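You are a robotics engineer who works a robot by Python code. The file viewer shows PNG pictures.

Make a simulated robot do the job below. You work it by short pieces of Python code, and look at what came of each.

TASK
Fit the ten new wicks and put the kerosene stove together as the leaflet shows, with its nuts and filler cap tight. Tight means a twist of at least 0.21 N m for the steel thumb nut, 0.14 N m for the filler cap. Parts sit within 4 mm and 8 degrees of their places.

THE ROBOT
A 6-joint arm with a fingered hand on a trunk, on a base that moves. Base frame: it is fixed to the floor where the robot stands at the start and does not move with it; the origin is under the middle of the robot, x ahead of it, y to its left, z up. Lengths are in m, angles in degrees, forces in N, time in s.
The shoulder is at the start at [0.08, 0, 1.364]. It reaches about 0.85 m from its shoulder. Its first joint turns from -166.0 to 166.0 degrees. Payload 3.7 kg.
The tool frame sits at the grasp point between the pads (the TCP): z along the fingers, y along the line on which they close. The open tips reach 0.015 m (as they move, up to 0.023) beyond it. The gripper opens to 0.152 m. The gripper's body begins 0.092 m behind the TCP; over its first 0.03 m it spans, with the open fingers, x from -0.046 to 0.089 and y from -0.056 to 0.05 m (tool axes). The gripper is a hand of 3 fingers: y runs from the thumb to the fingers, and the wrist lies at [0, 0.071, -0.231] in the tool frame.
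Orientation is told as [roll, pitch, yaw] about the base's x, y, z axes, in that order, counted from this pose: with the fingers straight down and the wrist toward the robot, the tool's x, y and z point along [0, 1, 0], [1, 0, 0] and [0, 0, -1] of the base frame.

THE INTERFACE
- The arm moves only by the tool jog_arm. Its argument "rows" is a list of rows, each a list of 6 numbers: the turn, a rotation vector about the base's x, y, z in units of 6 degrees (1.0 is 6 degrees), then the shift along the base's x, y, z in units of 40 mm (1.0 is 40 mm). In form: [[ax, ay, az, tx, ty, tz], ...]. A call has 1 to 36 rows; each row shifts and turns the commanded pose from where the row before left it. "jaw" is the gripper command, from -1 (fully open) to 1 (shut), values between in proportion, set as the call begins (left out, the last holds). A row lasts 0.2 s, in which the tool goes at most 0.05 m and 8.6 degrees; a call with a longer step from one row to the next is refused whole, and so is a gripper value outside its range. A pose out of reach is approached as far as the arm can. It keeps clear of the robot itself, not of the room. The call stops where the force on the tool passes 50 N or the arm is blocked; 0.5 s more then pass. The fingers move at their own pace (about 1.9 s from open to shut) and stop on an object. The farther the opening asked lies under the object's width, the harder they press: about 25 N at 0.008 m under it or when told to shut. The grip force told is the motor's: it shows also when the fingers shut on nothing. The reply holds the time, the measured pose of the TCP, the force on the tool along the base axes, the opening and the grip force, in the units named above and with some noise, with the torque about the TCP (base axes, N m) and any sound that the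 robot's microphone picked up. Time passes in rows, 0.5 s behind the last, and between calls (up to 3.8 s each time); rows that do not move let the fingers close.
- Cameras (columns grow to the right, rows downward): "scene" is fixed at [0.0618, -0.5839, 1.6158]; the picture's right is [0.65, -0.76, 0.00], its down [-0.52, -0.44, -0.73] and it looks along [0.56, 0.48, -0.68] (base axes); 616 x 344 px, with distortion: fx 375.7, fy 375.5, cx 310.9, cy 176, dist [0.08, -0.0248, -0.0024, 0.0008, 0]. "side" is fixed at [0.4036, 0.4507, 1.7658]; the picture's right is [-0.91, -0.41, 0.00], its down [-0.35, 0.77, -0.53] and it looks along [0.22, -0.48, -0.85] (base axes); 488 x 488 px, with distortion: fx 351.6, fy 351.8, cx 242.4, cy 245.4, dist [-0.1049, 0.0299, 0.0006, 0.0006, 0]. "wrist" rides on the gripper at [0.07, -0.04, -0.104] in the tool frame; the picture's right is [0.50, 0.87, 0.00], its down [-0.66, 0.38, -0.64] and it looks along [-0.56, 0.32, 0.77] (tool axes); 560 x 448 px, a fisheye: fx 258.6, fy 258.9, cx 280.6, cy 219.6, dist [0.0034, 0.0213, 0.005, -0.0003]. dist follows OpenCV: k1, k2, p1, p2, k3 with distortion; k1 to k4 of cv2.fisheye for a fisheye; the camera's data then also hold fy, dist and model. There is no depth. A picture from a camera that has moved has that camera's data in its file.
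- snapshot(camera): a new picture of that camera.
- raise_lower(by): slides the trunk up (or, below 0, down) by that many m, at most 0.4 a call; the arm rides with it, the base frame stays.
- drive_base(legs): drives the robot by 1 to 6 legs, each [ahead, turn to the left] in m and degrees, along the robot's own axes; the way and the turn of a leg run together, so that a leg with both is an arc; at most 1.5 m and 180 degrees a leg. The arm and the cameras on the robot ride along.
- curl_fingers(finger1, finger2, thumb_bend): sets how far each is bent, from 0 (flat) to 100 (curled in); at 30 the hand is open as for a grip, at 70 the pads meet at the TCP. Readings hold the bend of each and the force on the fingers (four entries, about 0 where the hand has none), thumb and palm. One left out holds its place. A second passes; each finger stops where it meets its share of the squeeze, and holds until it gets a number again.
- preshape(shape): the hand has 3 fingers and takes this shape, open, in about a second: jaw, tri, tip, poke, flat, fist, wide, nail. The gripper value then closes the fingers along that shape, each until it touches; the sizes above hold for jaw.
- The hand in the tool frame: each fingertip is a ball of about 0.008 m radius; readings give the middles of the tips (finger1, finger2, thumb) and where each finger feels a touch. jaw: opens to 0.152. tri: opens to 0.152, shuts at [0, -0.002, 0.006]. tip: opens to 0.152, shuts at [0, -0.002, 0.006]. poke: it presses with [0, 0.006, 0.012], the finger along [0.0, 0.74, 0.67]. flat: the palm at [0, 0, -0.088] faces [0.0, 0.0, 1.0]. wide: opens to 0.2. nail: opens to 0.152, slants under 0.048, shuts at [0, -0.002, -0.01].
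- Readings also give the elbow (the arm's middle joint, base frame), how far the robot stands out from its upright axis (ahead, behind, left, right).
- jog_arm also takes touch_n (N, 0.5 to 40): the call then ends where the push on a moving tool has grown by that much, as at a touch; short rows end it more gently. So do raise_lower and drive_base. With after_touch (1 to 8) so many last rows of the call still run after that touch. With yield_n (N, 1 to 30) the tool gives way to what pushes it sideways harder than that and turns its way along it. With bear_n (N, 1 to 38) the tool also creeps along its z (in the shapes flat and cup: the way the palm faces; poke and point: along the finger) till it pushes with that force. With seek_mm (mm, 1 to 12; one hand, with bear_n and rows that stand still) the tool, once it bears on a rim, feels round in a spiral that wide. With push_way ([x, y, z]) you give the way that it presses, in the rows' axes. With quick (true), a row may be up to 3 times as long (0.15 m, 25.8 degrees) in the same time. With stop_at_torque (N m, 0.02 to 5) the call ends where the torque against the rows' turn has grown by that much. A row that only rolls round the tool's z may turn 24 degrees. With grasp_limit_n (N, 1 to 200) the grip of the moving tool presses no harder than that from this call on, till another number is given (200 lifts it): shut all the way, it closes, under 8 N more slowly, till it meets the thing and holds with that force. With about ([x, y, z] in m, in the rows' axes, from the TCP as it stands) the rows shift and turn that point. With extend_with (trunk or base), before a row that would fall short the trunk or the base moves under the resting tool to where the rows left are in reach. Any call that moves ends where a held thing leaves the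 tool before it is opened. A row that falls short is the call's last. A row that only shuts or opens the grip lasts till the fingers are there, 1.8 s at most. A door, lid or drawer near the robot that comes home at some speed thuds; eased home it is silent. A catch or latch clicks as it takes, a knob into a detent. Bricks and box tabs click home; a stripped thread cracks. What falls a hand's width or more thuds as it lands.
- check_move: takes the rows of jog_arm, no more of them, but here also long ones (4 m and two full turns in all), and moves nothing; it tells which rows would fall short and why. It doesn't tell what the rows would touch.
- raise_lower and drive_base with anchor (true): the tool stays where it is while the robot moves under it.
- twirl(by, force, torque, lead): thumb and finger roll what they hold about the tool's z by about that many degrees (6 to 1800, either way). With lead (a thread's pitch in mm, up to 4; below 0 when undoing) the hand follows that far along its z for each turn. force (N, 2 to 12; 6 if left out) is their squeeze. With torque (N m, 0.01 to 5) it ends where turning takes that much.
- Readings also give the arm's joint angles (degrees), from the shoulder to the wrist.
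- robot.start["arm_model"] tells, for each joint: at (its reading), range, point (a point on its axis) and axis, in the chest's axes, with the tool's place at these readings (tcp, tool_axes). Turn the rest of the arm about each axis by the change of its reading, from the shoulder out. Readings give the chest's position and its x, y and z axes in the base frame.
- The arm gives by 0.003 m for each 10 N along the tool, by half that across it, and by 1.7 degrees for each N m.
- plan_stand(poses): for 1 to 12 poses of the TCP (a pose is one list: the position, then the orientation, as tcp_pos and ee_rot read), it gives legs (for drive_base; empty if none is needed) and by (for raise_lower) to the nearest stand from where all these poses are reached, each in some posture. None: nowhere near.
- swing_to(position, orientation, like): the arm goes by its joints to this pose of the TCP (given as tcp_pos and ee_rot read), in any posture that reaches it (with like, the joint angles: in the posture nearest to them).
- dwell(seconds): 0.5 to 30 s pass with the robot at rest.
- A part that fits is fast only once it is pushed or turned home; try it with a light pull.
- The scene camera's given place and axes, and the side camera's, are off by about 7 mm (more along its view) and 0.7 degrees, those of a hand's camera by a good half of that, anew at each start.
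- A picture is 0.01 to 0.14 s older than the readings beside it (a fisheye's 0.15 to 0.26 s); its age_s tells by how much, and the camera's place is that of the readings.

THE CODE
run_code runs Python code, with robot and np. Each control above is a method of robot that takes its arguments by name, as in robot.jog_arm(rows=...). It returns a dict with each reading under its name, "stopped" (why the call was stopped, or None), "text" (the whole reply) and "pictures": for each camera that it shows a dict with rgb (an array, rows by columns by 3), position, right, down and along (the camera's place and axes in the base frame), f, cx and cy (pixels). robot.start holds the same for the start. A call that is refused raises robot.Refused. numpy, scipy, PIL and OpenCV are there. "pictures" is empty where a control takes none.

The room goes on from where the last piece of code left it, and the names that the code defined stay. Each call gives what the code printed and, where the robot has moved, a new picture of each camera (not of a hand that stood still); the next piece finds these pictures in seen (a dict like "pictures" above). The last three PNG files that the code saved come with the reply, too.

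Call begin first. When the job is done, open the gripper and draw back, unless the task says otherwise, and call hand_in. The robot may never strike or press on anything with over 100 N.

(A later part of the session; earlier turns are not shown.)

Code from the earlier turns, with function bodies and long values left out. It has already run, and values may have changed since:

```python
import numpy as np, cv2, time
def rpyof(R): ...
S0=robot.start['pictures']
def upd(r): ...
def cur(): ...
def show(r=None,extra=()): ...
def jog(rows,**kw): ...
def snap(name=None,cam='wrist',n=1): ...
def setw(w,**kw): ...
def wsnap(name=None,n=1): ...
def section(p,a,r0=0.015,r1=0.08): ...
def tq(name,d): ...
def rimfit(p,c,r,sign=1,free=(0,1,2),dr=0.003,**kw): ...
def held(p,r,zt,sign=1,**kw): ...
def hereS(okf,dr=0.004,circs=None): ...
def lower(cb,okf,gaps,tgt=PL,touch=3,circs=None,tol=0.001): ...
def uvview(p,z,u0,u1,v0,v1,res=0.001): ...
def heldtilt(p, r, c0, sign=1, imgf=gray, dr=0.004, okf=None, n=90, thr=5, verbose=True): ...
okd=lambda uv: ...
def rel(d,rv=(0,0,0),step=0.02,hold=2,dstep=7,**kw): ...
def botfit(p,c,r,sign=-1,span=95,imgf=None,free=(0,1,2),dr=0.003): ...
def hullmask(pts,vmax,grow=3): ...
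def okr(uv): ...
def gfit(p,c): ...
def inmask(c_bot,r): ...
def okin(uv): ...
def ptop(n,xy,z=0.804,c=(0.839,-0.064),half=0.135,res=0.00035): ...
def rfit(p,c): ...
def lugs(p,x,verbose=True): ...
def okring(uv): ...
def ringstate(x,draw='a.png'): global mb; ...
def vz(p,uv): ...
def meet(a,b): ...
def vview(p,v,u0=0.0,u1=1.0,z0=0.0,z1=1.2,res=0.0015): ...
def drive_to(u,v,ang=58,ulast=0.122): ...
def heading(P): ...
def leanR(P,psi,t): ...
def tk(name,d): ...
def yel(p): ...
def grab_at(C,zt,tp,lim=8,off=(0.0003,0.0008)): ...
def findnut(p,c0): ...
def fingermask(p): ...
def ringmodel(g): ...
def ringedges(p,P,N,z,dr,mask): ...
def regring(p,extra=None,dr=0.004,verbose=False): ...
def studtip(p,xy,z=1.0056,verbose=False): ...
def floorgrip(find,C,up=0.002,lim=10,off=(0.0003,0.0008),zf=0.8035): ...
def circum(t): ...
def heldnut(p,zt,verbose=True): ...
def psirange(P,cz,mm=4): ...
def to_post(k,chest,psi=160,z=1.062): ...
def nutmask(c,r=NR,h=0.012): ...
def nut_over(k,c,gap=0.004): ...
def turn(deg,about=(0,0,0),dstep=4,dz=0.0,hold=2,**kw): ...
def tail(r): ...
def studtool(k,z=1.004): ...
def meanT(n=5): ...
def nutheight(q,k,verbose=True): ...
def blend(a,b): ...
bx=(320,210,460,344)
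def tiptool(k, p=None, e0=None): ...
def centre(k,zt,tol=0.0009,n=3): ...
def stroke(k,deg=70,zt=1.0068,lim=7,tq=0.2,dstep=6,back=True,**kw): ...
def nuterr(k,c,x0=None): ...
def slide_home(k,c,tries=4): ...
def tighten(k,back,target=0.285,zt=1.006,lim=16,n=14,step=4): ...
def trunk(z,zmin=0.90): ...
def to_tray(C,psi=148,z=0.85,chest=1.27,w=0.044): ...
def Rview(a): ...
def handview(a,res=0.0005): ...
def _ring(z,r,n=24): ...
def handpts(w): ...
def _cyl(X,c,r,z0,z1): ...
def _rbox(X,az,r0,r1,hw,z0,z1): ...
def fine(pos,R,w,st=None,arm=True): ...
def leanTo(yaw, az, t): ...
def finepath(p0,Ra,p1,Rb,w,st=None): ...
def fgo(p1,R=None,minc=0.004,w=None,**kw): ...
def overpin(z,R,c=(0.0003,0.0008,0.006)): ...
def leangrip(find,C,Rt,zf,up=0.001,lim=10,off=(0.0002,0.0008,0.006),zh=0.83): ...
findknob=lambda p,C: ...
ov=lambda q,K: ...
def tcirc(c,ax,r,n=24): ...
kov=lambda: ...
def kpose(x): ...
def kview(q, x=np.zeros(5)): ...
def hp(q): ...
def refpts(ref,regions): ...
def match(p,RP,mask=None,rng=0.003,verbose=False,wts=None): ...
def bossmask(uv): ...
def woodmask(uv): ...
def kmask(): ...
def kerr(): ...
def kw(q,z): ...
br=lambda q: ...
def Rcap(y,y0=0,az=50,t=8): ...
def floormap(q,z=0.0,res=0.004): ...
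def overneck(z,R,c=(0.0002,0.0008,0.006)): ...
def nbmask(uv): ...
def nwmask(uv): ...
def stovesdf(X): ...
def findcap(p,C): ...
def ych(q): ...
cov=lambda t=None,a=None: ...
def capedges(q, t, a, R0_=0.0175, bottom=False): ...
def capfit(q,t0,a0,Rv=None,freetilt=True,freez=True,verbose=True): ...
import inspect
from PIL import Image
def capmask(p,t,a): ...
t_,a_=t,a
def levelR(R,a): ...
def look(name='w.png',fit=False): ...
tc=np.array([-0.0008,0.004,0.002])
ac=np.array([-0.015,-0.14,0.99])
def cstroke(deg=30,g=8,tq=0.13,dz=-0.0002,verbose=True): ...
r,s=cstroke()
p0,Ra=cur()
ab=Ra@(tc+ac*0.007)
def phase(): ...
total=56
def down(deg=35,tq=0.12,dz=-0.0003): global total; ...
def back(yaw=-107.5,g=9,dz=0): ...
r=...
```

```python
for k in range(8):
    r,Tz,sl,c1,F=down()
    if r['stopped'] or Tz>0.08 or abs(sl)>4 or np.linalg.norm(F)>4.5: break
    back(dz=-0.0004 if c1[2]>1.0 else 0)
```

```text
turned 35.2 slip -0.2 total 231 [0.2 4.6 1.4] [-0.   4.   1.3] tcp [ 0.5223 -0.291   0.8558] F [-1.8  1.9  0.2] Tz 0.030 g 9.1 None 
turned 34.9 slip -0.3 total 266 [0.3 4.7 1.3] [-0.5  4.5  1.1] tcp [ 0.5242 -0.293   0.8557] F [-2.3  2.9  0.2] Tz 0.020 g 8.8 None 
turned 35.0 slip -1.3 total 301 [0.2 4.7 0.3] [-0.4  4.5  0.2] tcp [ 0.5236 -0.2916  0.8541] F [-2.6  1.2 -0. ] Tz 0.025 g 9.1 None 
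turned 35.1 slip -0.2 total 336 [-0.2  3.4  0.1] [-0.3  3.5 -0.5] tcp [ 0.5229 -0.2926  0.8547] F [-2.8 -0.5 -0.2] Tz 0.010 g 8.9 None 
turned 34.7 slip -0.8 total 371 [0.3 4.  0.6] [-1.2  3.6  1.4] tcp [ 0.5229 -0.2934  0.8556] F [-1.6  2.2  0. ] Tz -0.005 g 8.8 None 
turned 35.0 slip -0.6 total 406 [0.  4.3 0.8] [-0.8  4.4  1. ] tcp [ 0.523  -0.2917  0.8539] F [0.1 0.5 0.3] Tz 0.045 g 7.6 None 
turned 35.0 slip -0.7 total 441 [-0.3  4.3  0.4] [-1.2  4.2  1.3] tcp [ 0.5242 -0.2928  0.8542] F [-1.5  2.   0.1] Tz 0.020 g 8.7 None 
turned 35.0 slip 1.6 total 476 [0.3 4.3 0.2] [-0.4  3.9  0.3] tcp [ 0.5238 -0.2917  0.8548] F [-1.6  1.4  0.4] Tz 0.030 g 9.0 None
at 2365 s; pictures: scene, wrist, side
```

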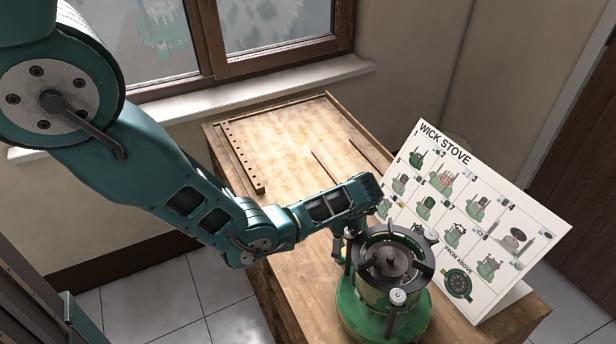

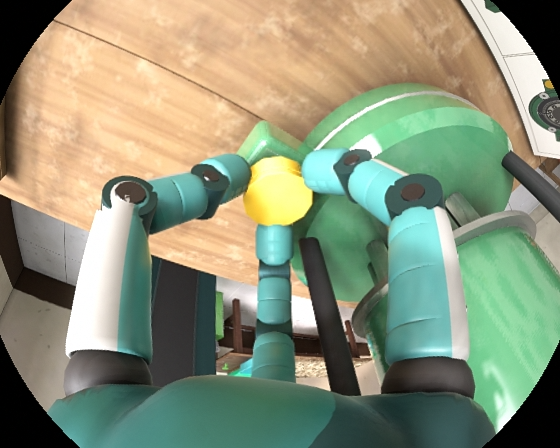

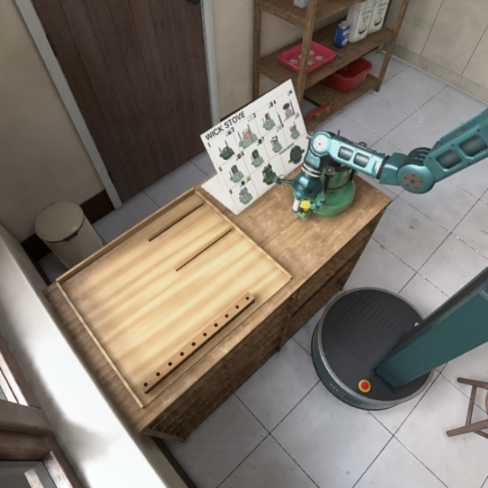

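```python
for k in range(10):
    r,Tz,sl,c1,F=down()
    if r['stopped'] or Tz>0.08 or abs(sl)>4 or np.linalg.norm(F)>4.5: break
    back(dz=-0.0004 if c1[2]>1.0 else 0)
p,q,t,a,x,d=look(fit=True)
```

```text
turned 34.6 slip -0.7 total 510 [-0.2  4.5  0.9] [-1.1  4.3  0.9] tcp [ 0.5228 -0.2928  0.8536] F [-1.1  1.6 -0.1] Tz 0.035 g 7.9 None 
turned 35.0 slip -1.6 total 545 [0.1 4.  0.5] [-0.1  3.9  0.7] tcp [ 0.5225 -0.2926  0.8516] F [-0.1  0.5  0.1] Tz 0.035 g 8.9 None 
turned 34.7 slip -1.1 total 580 [-0.5  3.9  1.7] [-1.   3.4  2.3] tcp [ 0.5223 -0.2931  0.8539] F [-0.4  0.5 -0.1] Tz 0.010 g 6.4 None 
turned 34.9 slip 0.3 total 615 [0.4 3.9 0.8] [-0.5  3.9  1.5] tcp [ 0.5215 -0.2925  0.8533] F [-0.8  0.3 -0. ] Tz 0.030 g 9.1 None 
turned 34.8 slip -1.8 total 650 [0.9 4.9 0.5] [ 0.4  4.5 -0.2] tcp [ 0.5229 -0.2915  0.8507] F [-1.8  2.7  0.1] Tz 0.030 g 9.2 None 
turned 35.0 slip -0.4 total 685 [-0.2  5.1  0.8] [-0.4  4.2  0.7] tcp [ 0.5233 -0.2924  0.852 ] F [-1.2  2.3 -0. ] Tz 0.030 g 8.9 None 
turned 34.7 slip 0.3 total 719 [0.4 4.4 1.4] [0.1 4.2 1.2] tcp [ 0.5238 -0.2924  0.8528] F [-1.9  2.2 -0.1] Tz 0.020 g 8.9 None 
turned 12.8 slip -3.0 total 732 [-0.2  5.3  0.2] [0.1 5.3 0.3] tcp [ 0.5229 -0.2899  0.8502] F [-0.9  0.8  0.2] Tz 0.105 g 9.3 stopped in row 4: the torque grew by the amount asked; the commanded pose is now the measured one 
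cap [ 0.07  5.31  0.41  0.7   1.23 32.35 17.78] [104, 0] 0.132
match [ 0.75  1.02 -0.87] [0.78 0.82] [1199, 15199]
tp [ 0.524  -0.2904  0.8516] [   0.2   -8.5 -120.8] bottom [ 0.5205 -0.296   0.8388] d [0.38 0.95 8.2 ] axis [-0.009  0.001 -1.   ] top z 0.8529
at 2444 s; pictures: scene, wrist, side, w.png
```

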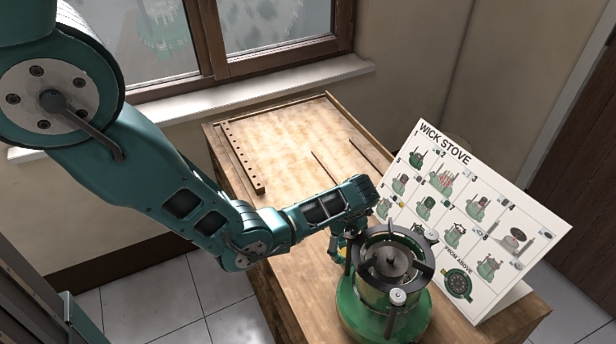

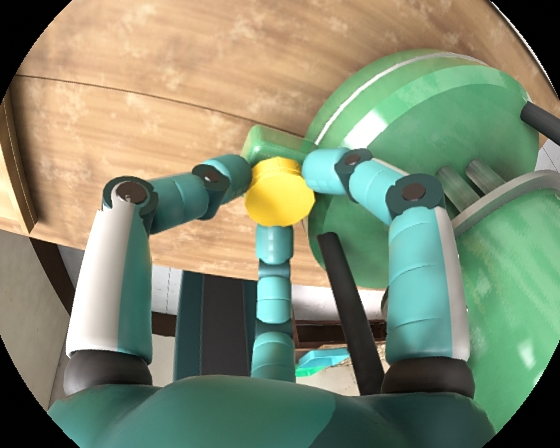

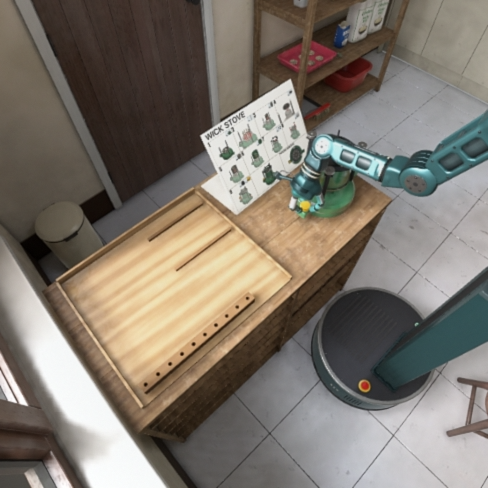

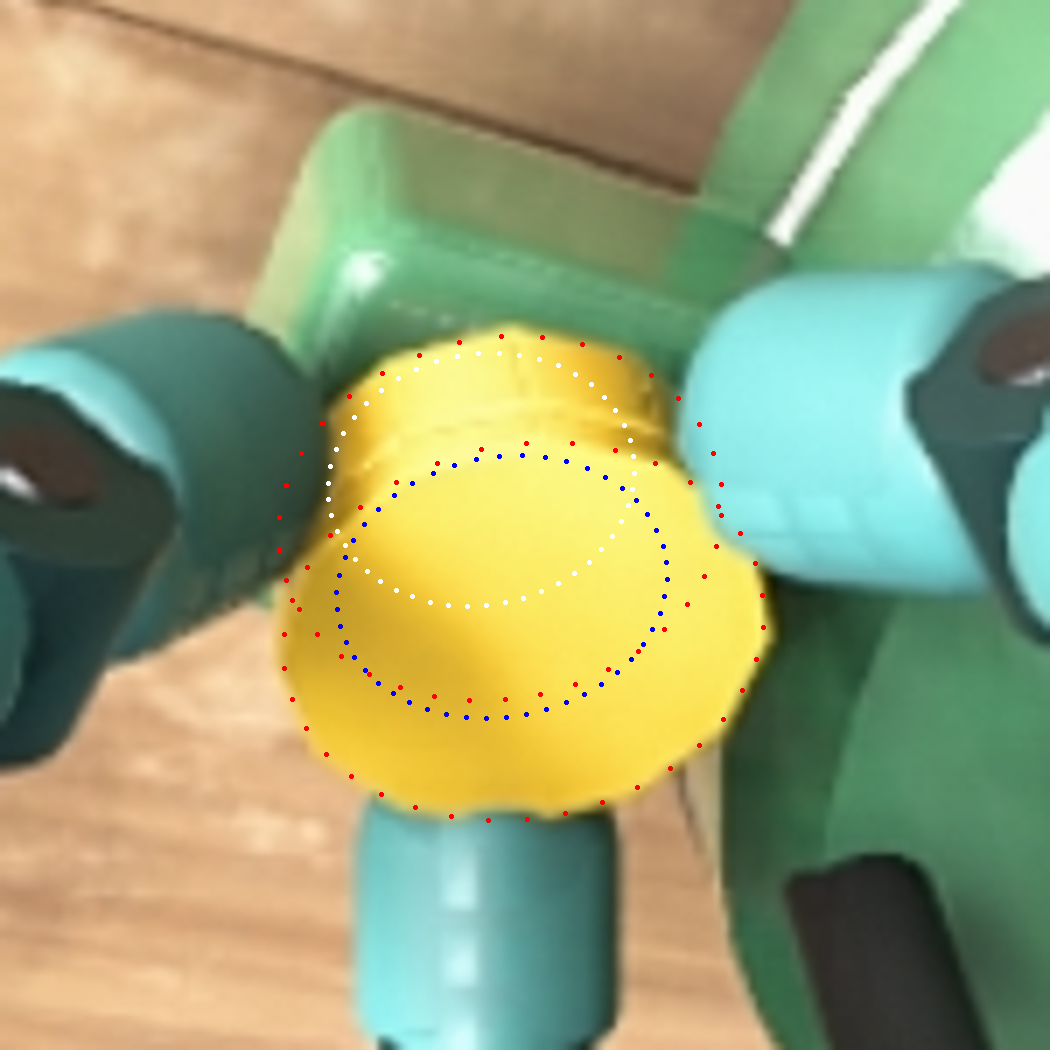

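```python
r=setw(0.042); Fb,Tb=meanT(10); print('baseline',Fb.round(2),Tb.round(3))
r=back(g=15); show(r)
Fb2,Tb2=meanT(6); print('gripped',Fb2.round(2),Tb2.round(3))
ph0,c0,_=phase()
for k in range(10):
    p0,Ra=cur(); ab=Ra@(np.array([0,0.0045,0.001])+ac*0.005)
    r=turn(-3,about=ab,dstep=1.5)
    F,T=meanT(7); p0,Ra=cur(); Tax=T[2]-np.cross(ab,F)[2]-Tb[2]
    ph,c1,_=phase()
    print('yaw %.1f Tz %.3f axis %.3f'%(rpyof(Ra)[2],T[2],Tax),F.round(1),'slip %.1f'%((ph-ph0+15)%30-15),'g',r['grasp_force'],tail(r))
    if Tax>0.175 or np.linalg.norm(F)>4.5: break
```

```text
baseline [-0.01 -0.01 -0.01] [0.006 0.    0.007]
t 2453.6 tcp [0.5208, -0.2908, 0.8503] [0.3, -8.3, -107.6] F [0.8, -0.2, -0.1] T [-0.01, 0.0, 0.0] w 0.0305 g 10.0 q [-9.7, 17.4, 0.0, 65.9, 31.8, -82.3, 88.9] stop: None
gripped [ 0.63  0.13 -0.04] [ 0.018 -0.022 -0.018]
yaw -110.3 Tz 0.040 axis 0.035 [-0.5  0.2 -0.1] slip -1.5 g 14.4 
yaw -113.3 Tz 0.149 axis 0.141 [ 0.1 -0.3  0.1] slip -3.8 g 14.9 
yaw -116.0 Tz 0.179 axis 0.184 [-2.   2.1  0.1] slip -5.3 g 14.7
at 2474 s; pictures: scene, wrist, side
```

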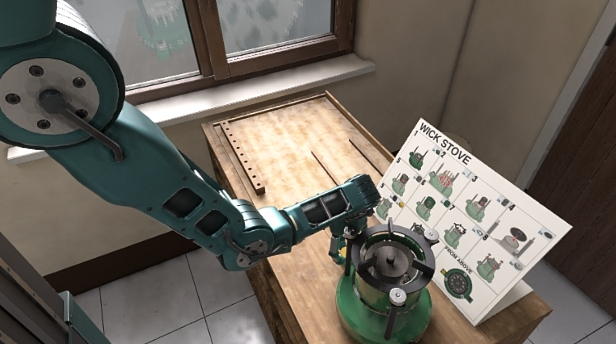

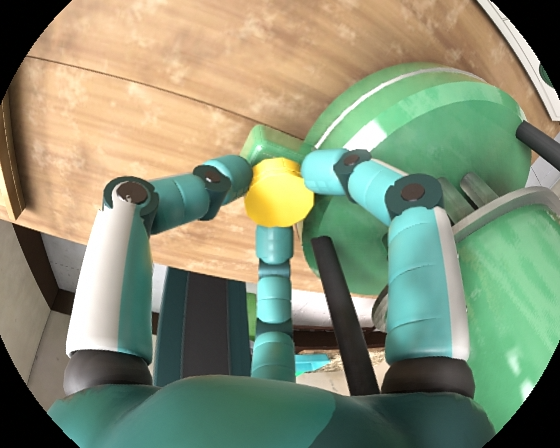

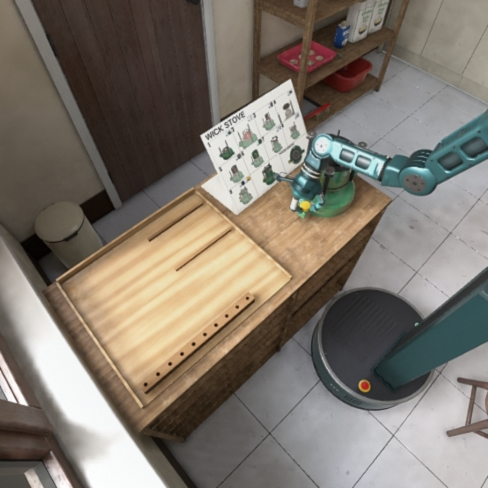

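```python
def axT(n):
    F,T=meanT(n); p0,Ra=cur(); ab=Ra@(np.array([0,0.0045,0.001])+ac*0.005); return T[2]-np.cross(ab,F)[2]-Tb[2],F,T
Tax,F,T=axT(14); print(round(Tax,3),F.round(1),T.round(3))
r=upd(robot.dwell(seconds=0.5)); print([l for l in r['text'].split('\n') if l.startswith(('finger','touch'))])
for k in range(3):
    if Tax>0.19: break
    p0,Ra=cur(); ab=Ra@(np.array([0,0.0045,0.001])+ac*0.005)
    r=turn(-2,about=ab,dstep=1); print(tail(r))
    Tax,F,T=axT(12); ph,c1,_=phase(); print('yaw %.1f'%rpyof(cur()[1])[2],round(Tax,3),F.round(1),T.round(3),'slip %.1f'%((ph-ph0+15)%30-15))
    if np.linalg.norm(F)>4.5: break
```

```text
0.174 [-1.8  2.  -0. ] [0.053 0.021 0.169]
['finger forces: [13.8, 13.5, 0.1, 0.1, 12.6, 0.0]', 'fingertips: [[0.0209, 0.0117, 0.0062], [-0.02, 0.0124, 0.0055], [0.0001, -0.02, 0.0046]]', 'touch: [[0.0162, 0.0092, 0.0049], [-0.0155, 0.0092, 0.0062], [0.0002, -0.0145, 0.0059]]']

yaw -118.1 0.181 [-0.3 -0.2  0. ] [ 0.048 -0.002  0.187] slip -7.5

yaw -120.2 0.198 [ 0.2 -0.3 -0. ] [ 0.026 -0.014  0.207] slip -5.8
at 2497 s; pictures: scene, wrist, side
```

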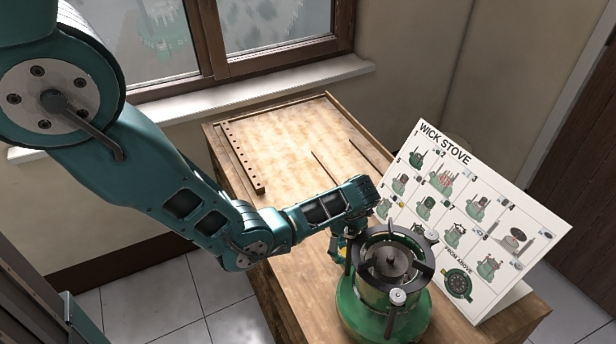

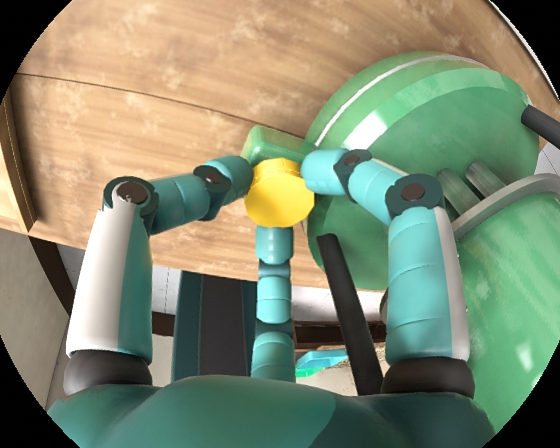

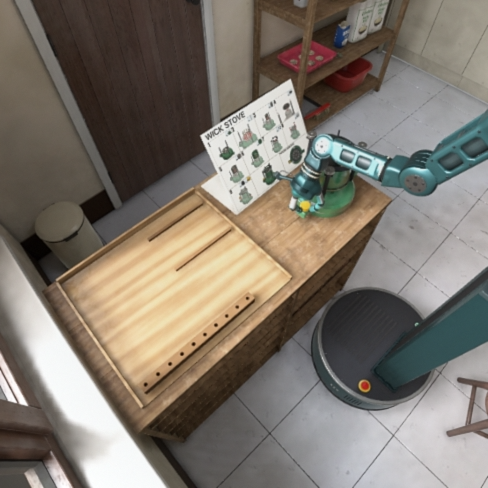

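```python
r=setw(0.043); show(r); print(tail(r))
upd(robot.dwell(seconds=1.0))
p,q,t,a,x,d=look('w0.png',fit=True)
p0,Ra=cur()
for pos in (np.r_[p0[:2]+[0.0005,0.001],0.872],(0.548,-0.255,0.885),(0.58,-0.18,0.93)):
    print(fine(np.array(pos),Ra,0.043)[:3])
r=fgo(np.r_[p0[:2]+[0.0005,0.001],0.872],Ra,minc=0.002,touch_n=3); show(r)
if not r['stopped']:
    r=fgo(np.array((0.548,-0.255,0.885)),Ra,minc=0.002,touch_n=3); show(r)
upd(robot.dwell(seconds=0.5))
p=wsnap(n=2); Image.fromarray(p['rgb']).resize((1400,1120),Image.LANCZOS).save('w.png')
```

```text
t 2498.6 tcp [0.5216, -0.291, 0.8511] [0.2, -8.3, -120.6] F [0.1, 0.0, 0.6] T [-0.03, 0.01, -0.02] w 0.0419 g 0.0 q [-9.8, 16.0, 0.0, 68.1, 31.2, -76.3, 100.9] stop: None

cap [ 0.28  5.13  0.44  0.78  1.43  9.   17.78] [134, 1] 0.129
match [-0.18  0.21 -2.07] [0.69 0.89] [1186, 15199]
tp [ 0.5233 -0.2914  0.8503] [   0.1   -8.4 -120.7] bottom [ 0.5209 -0.2962  0.8385] d [-0.09  1.13  8.47] axis [-0.01   0.001 -1.   ] top z 0.8526
(np.float64(34.699126727928075), 0.002706840619796154, 'tabA:palm')
(np.float64(36.54760191214224), 0.0448087531260019, 'tabA:palm')
(np.float64(35.38603271067737), 0.13050732840775794, 'nutA:palm')
t 2501.2 tcp [0.5227, -0.2914, 0.8723] [0.2, -8.3, -120.6] F [1.1, 0.2, -0.1] T [0.01, -0.02, 0.02] w 0.042 g 0.1 q [-9.8, 15.2, 0.0, 73.9, 30.7, -80.5, 103.5] stop: None
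t 2503.8 tcp [0.547, -0.2544, 0.8838] [0.2, -8.3, -120.6] F [-0.8, 0.8, 0.3] T [0.0, -0.01, 0.0] w 0.042 g 0.1 q [-15.7, 18.2, 0.0, 72.1, 29.7, -78.7, 109.4] stop: None
at 2504 s; pictures: scene, wrist, side, w0.png, w.png
```

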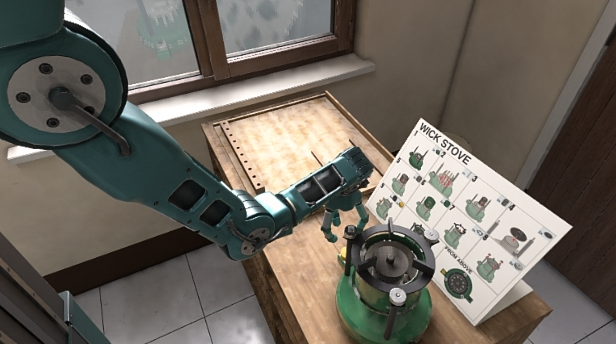

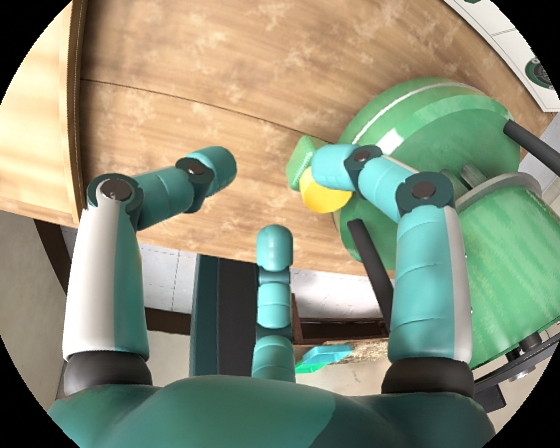

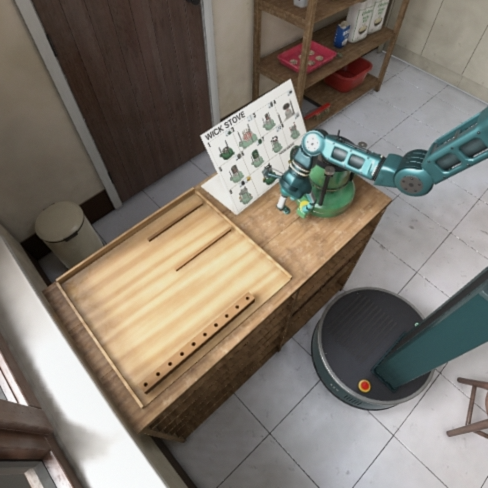

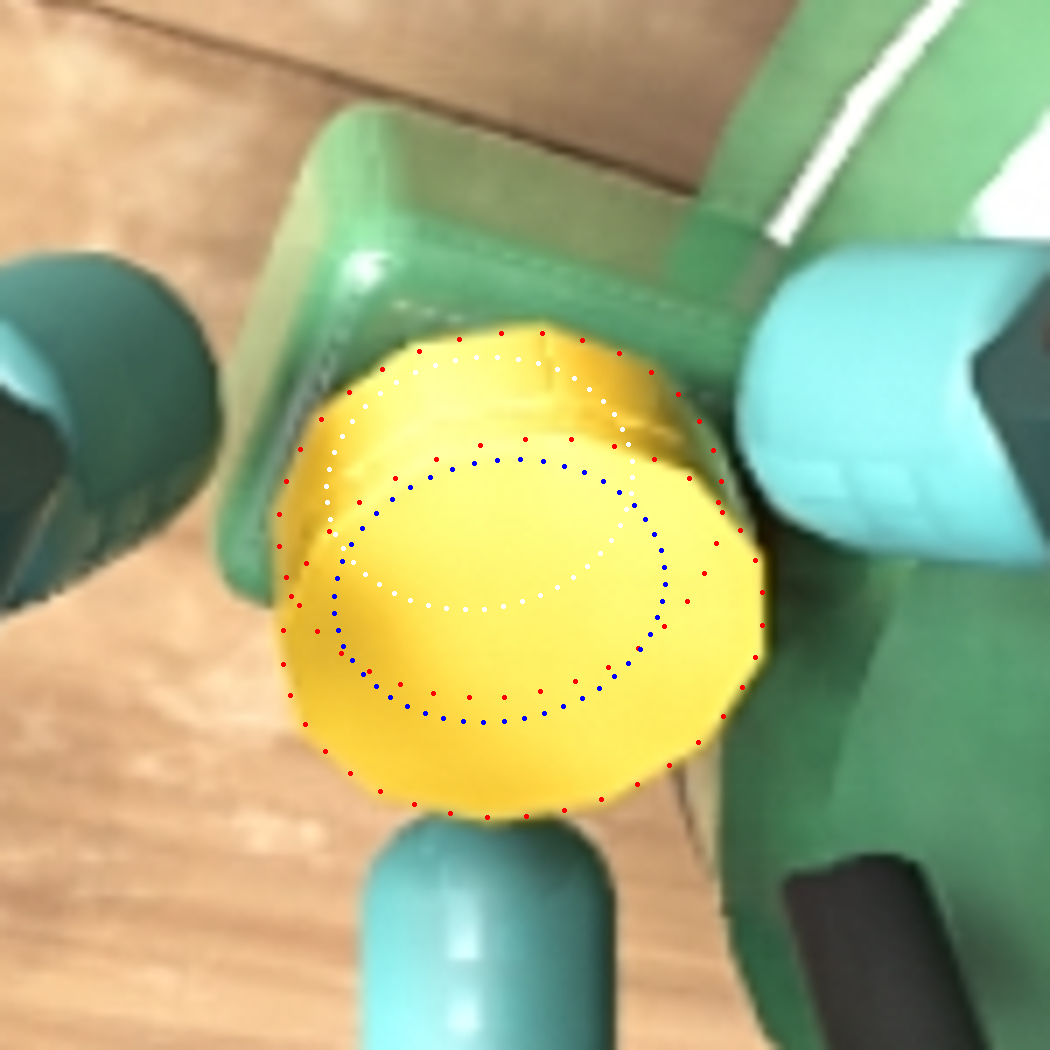

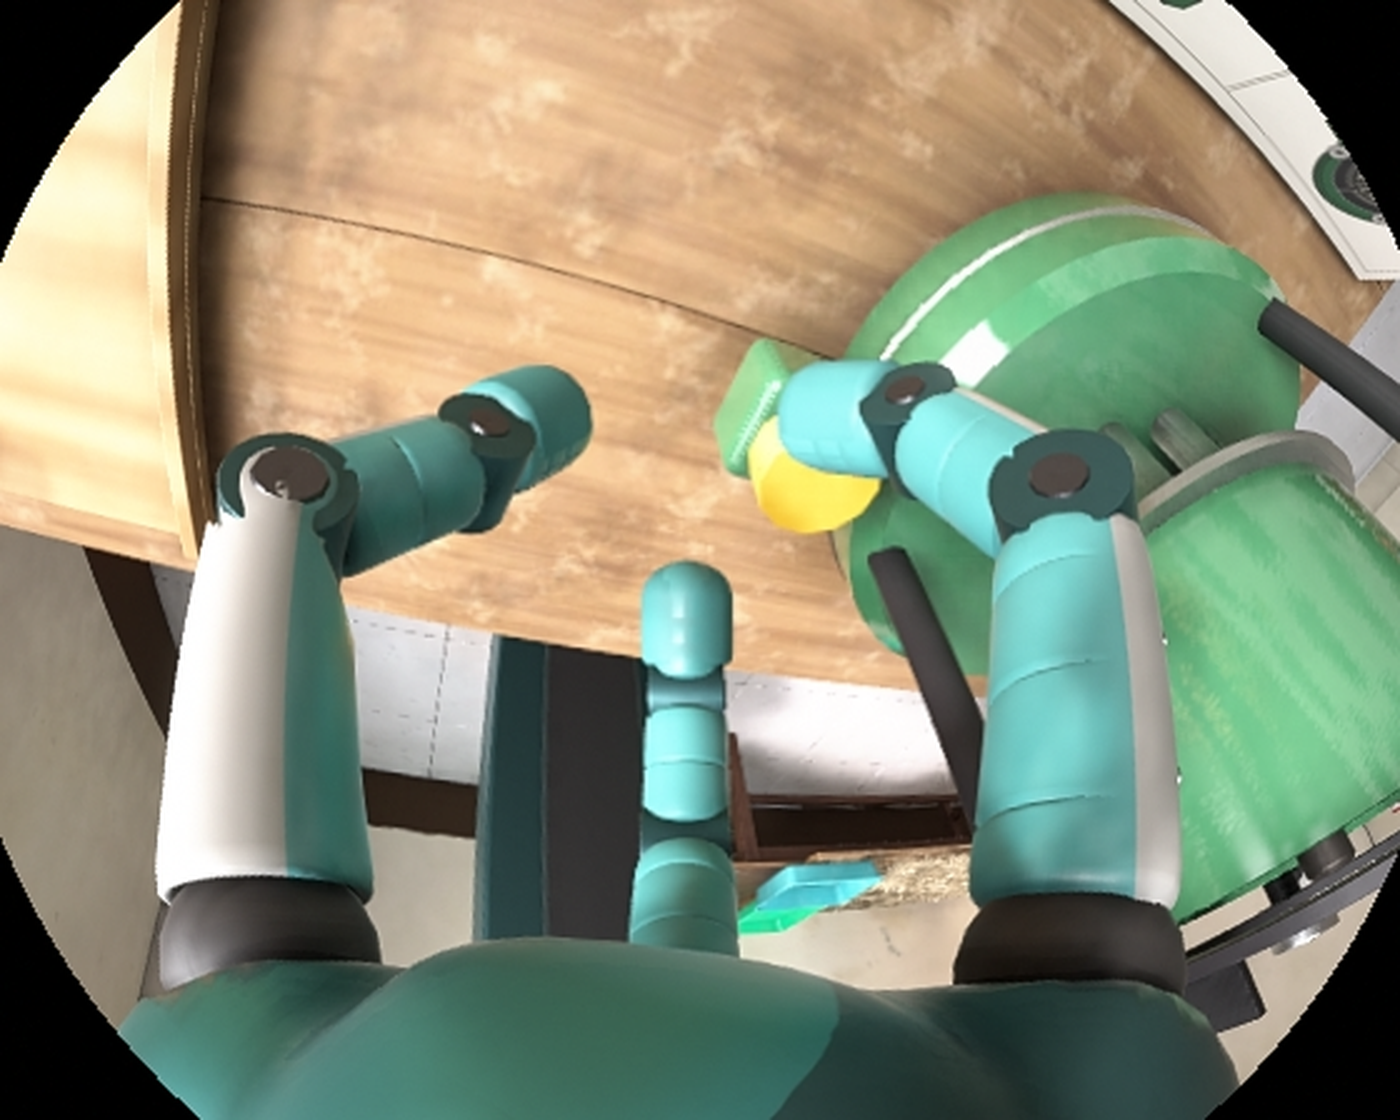

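```python
p0,Ra=cur()
r=fgo(np.array((0.58,-0.18,0.93)),Ra,minc=0.004,touch_n=4); show(r)
upd(robot.dwell(seconds=0.5))
p=wsnap(n=2); Image.fromarray(p['rgb']).resize((1400,1120),Image.LANCZOS).save('w0.png')
if not r['stopped']:
    r=fgo(np.array((0.56,-0.15,1.10)),Ra,minc=0.01); show(r)
upd(robot.dwell(seconds=0.5))
s=snap(cam='scene'); sd=snap(cam='side')
Image.fromarray(s['rgb'][100:344,310:590]).resize((1400,1220),Image.LANCZOS).save('s.png')
Image.fromarray(sd['rgb'][130:240,270:380]).resize((1100,1100),Image.LANCZOS).save('sd.png')
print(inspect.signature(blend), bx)
```

```text
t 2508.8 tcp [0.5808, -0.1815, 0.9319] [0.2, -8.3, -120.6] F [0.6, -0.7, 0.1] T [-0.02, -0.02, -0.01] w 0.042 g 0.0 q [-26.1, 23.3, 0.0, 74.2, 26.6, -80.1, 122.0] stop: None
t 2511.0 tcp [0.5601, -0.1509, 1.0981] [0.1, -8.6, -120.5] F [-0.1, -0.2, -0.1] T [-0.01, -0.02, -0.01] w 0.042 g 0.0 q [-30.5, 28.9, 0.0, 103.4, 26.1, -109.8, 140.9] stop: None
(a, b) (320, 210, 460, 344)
at 2512 s; pictures: scene, wrist, side, w0.png, s.png, sd.png
```

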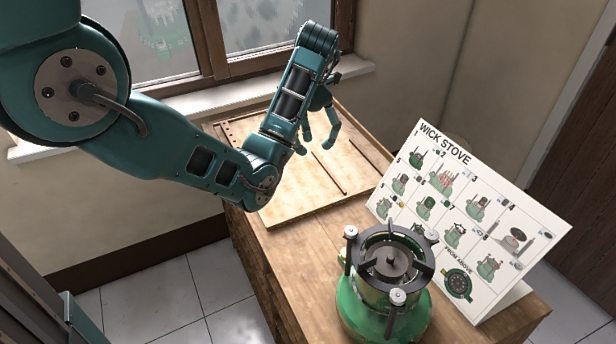

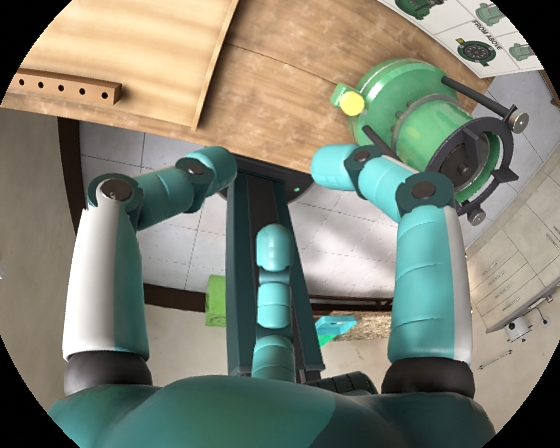

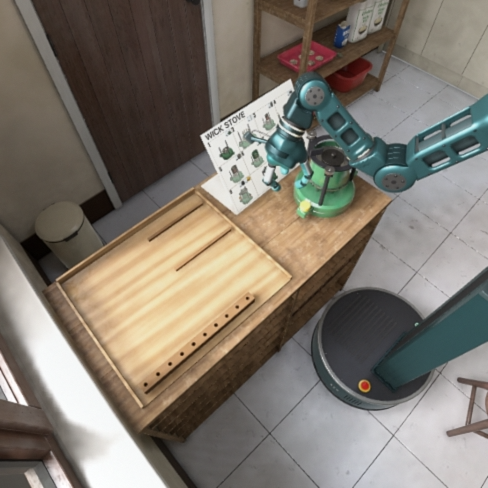

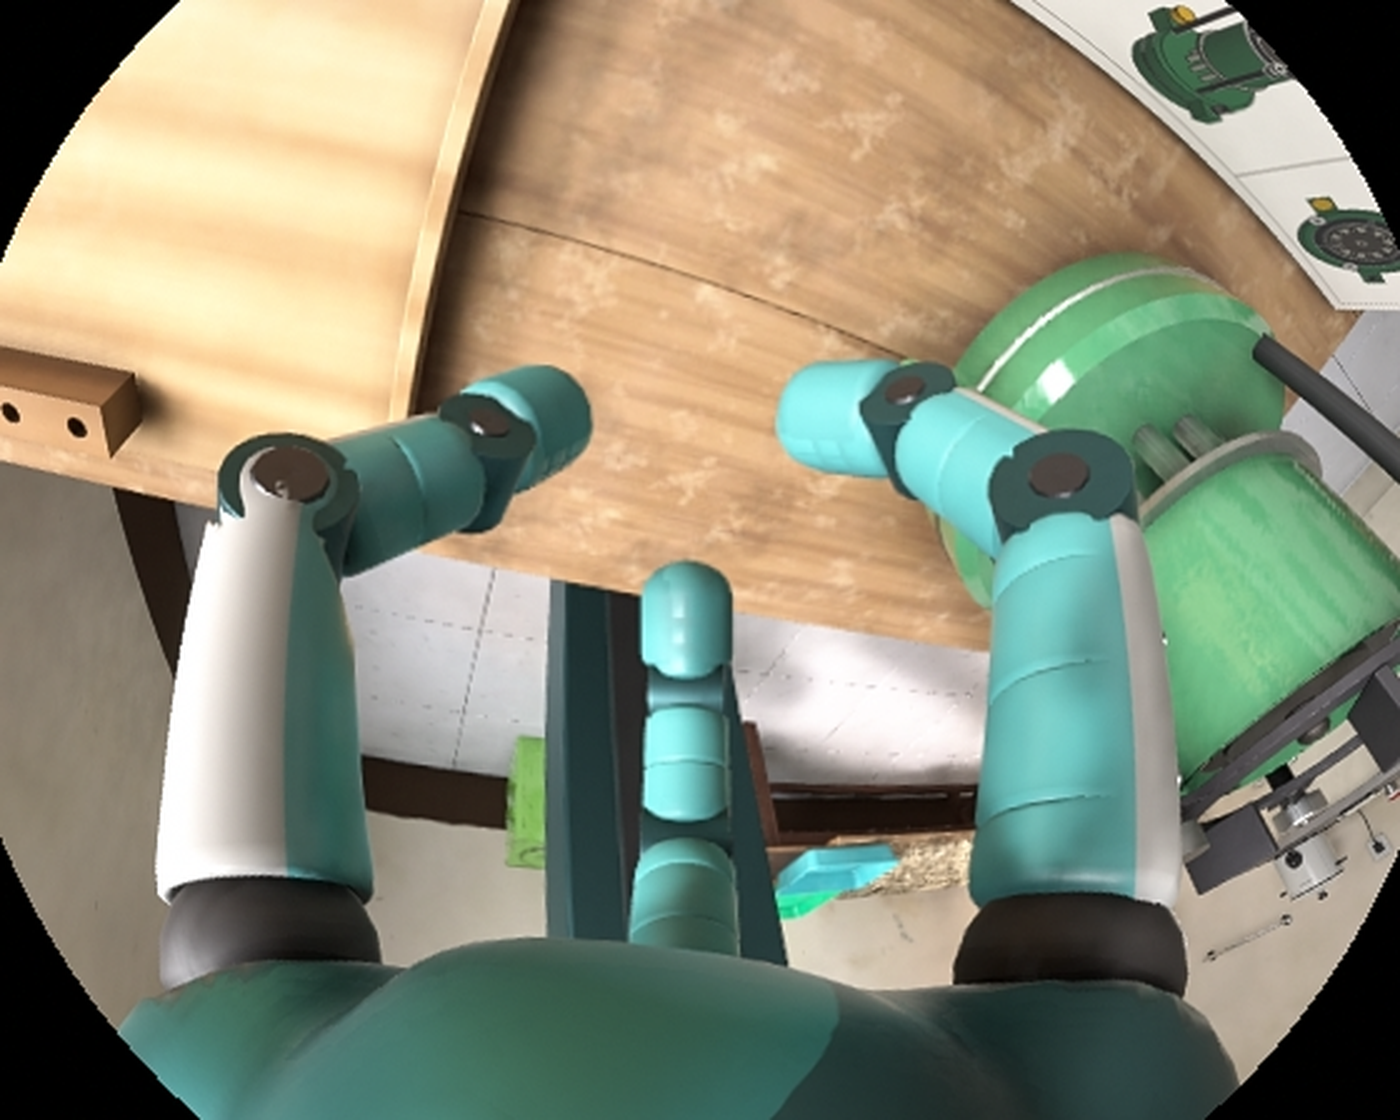

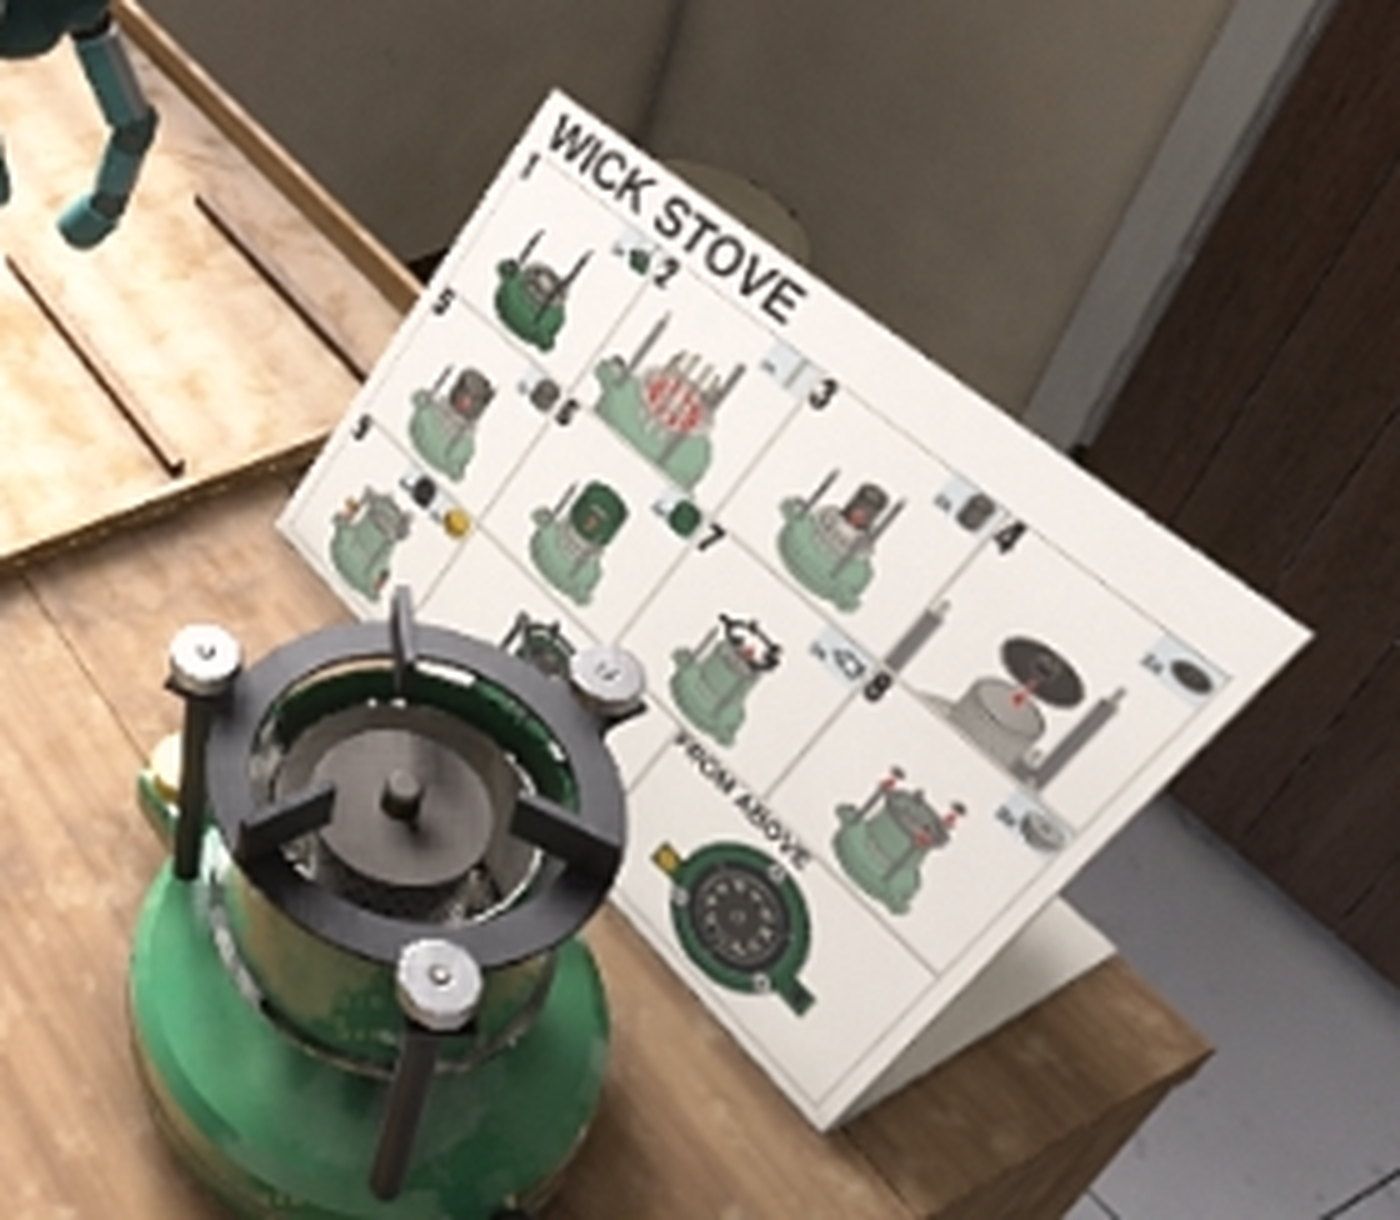

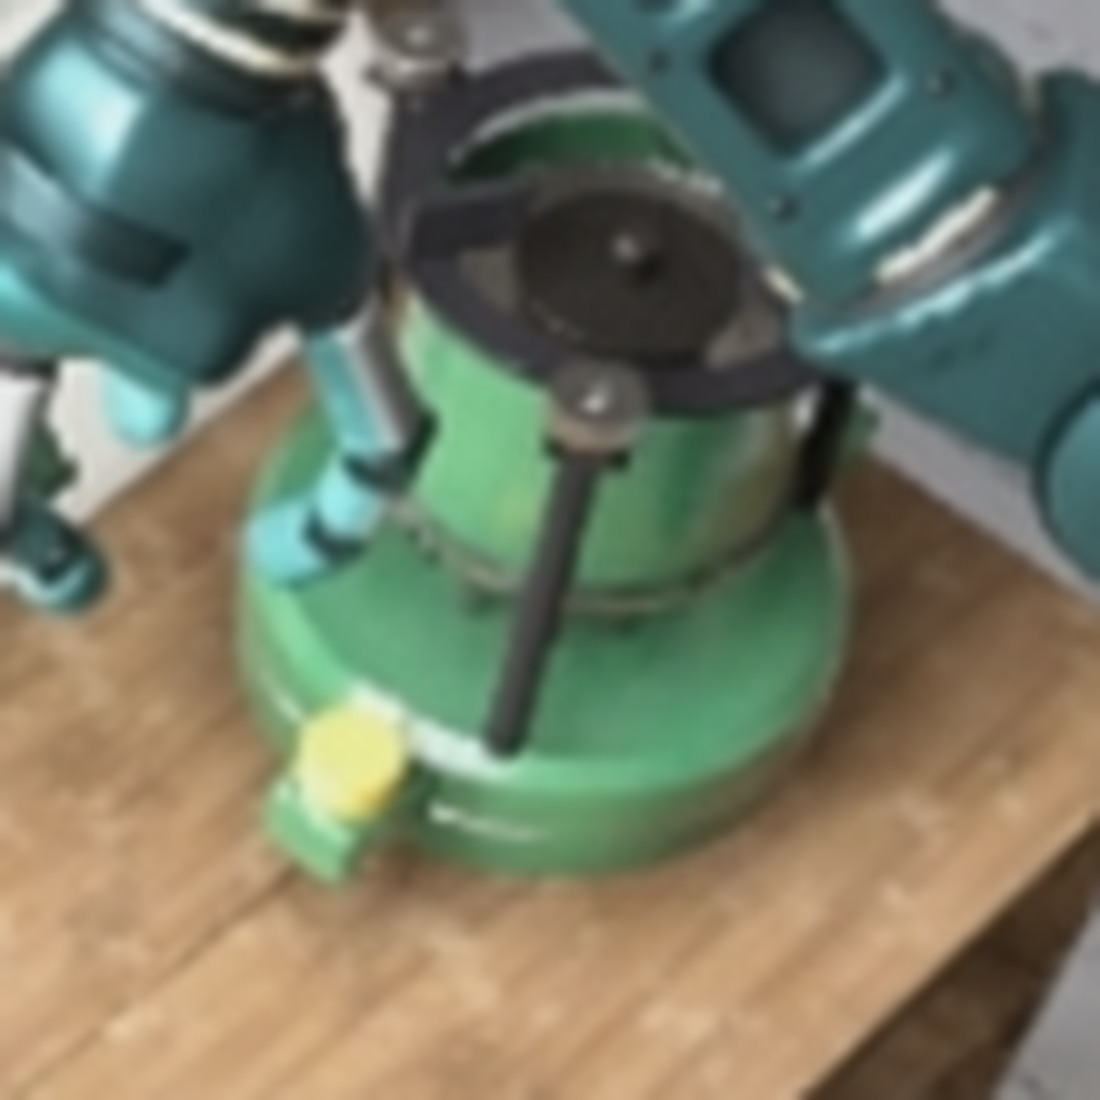

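```python
p0,Ra=cur()
r=fgo(np.array((0.52,-0.05,1.16)),Ra,minc=0.02); show(r)
r=jog([[0]*6]*8,jaw=-1); show(r)
upd(robot.dwell(seconds=2))
s=snap(cam='scene'); sd=snap(cam='side')
S0=robot.start['pictures']['scene']['rgb']; D0=robot.start['pictures']['side']['rgb']
def up(a,k): return np.array(Image.fromarray(a).resize((int(a.shape[1]*k),int(a.shape[0]*k)),Image.LANCZOS))
Image.fromarray(np.vstack([up(S0[80:344,190:590],2.2),up(s['rgb'][80:344,190:590],2.2)])).save('c1.png')
Image.fromarray(np.hstack([up(D0[60:450,30:410],2.3),up(sd['rgb'][60:450,30:410],2.3)])).save('c2.png')
g0=cv2.cvtColor(S0,cv2.COLOR_RGB2GRAY).astype(np.float32); g1=cv2.cvtColor(s['rgb'],cv2.COLOR_RGB2GRAY).astype(np.float32)
Image.fromarray(up(np.dstack([g0,g1,g1]).astype(np.uint8)[100:344,300:590],4.5)).save('c3.png')
```

```text
Traceback (most recent call last):
  File "code216", line 2, in <module>
    r=fgo(np.array((0.52,-0.05,1.16)),Ra,minc=0.02); show(r)
RuntimeError: fine path: -1.9 0.1805 nutA:finger
at 2512 s; pictures: none, as the robot has not moved
```

```python
p0,Ra=cur()
for pos in [(0.60,-0.05,1.10),(0.58,-0.08,1.10),(0.60,-0.10,1.12)]:
    f=fine(np.array(pos),Ra,0.15); print(pos,f[:3])
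    if f[0]>4 and f[1]>0.08:
        r=fgo(np.array(pos),Ra,minc=0.02); show(r); break
r=jog([[0]*6]*8,jaw=-1); show(r)
upd(robot.dwell(seconds=2))
s=snap(cam='scene'); sd=snap(cam='side')
S0=robot.start['pictures']['scene']['rgb']; D0=robot.start['pictures']['side']['rgb']
def up(a,k): return np.array(Image.fromarray(a).resize((int(a.shape[1]*k),int(a.shape[0]*k)),Image.LANCZOS))
Image.fromarray(np.vstack([up(S0[80:344,190:590],2.2),up(s['rgb'][80:344,190:590],2.2)])).save('c1.png')
Image.fromarray(np.hstack([up(D0[60:450,30:410],2.3),up(sd['rgb'][60:450,30:410],2.3)])).save('c2.png')
g0=cv2.cvtColor(S0,cv2.COLOR_RGB2GRAY).astype(np.float32); g1=cv2.cvtColor(s['rgb'],cv2.COLOR_RGB2GRAY).astype(np.float32)
Image.fromarray(up(np.dstack([g0,g1,g1]).astype(np.uint8)[100:344,300:590],4.5)).save('c3.png')
```

```text
(0.6, -0.05, 1.1) (np.float64(16.67772853675737), 0.23037059898394102, 'nutA:arm')
t 2513.1 tcp [0.5996, -0.0476, 1.1034] [0.2, -8.5, -120.6] F [0.4, 0.7, 0.1] T [0.0, 0.0, 0.0] w 0.042 g 0.1 q [-42.5, 38.3, 0.0, 85.9, 20.0, -98.7, 146.6] stop: None
t 2516.2 tcp [0.5997, -0.0473, 1.1031] [0.2, -8.6, -120.5] F [0.1, -0.1, -0.4] T [-0.01, 0.01, -0.01] w 0.1512 g 0.1 q [-42.5, 38.3, 0.0, 85.9, 20.1, -98.7, 146.5] stop: None
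at 2518 s; pictures: scene, wrist, side, c1.png, c2.png, c3.png
```

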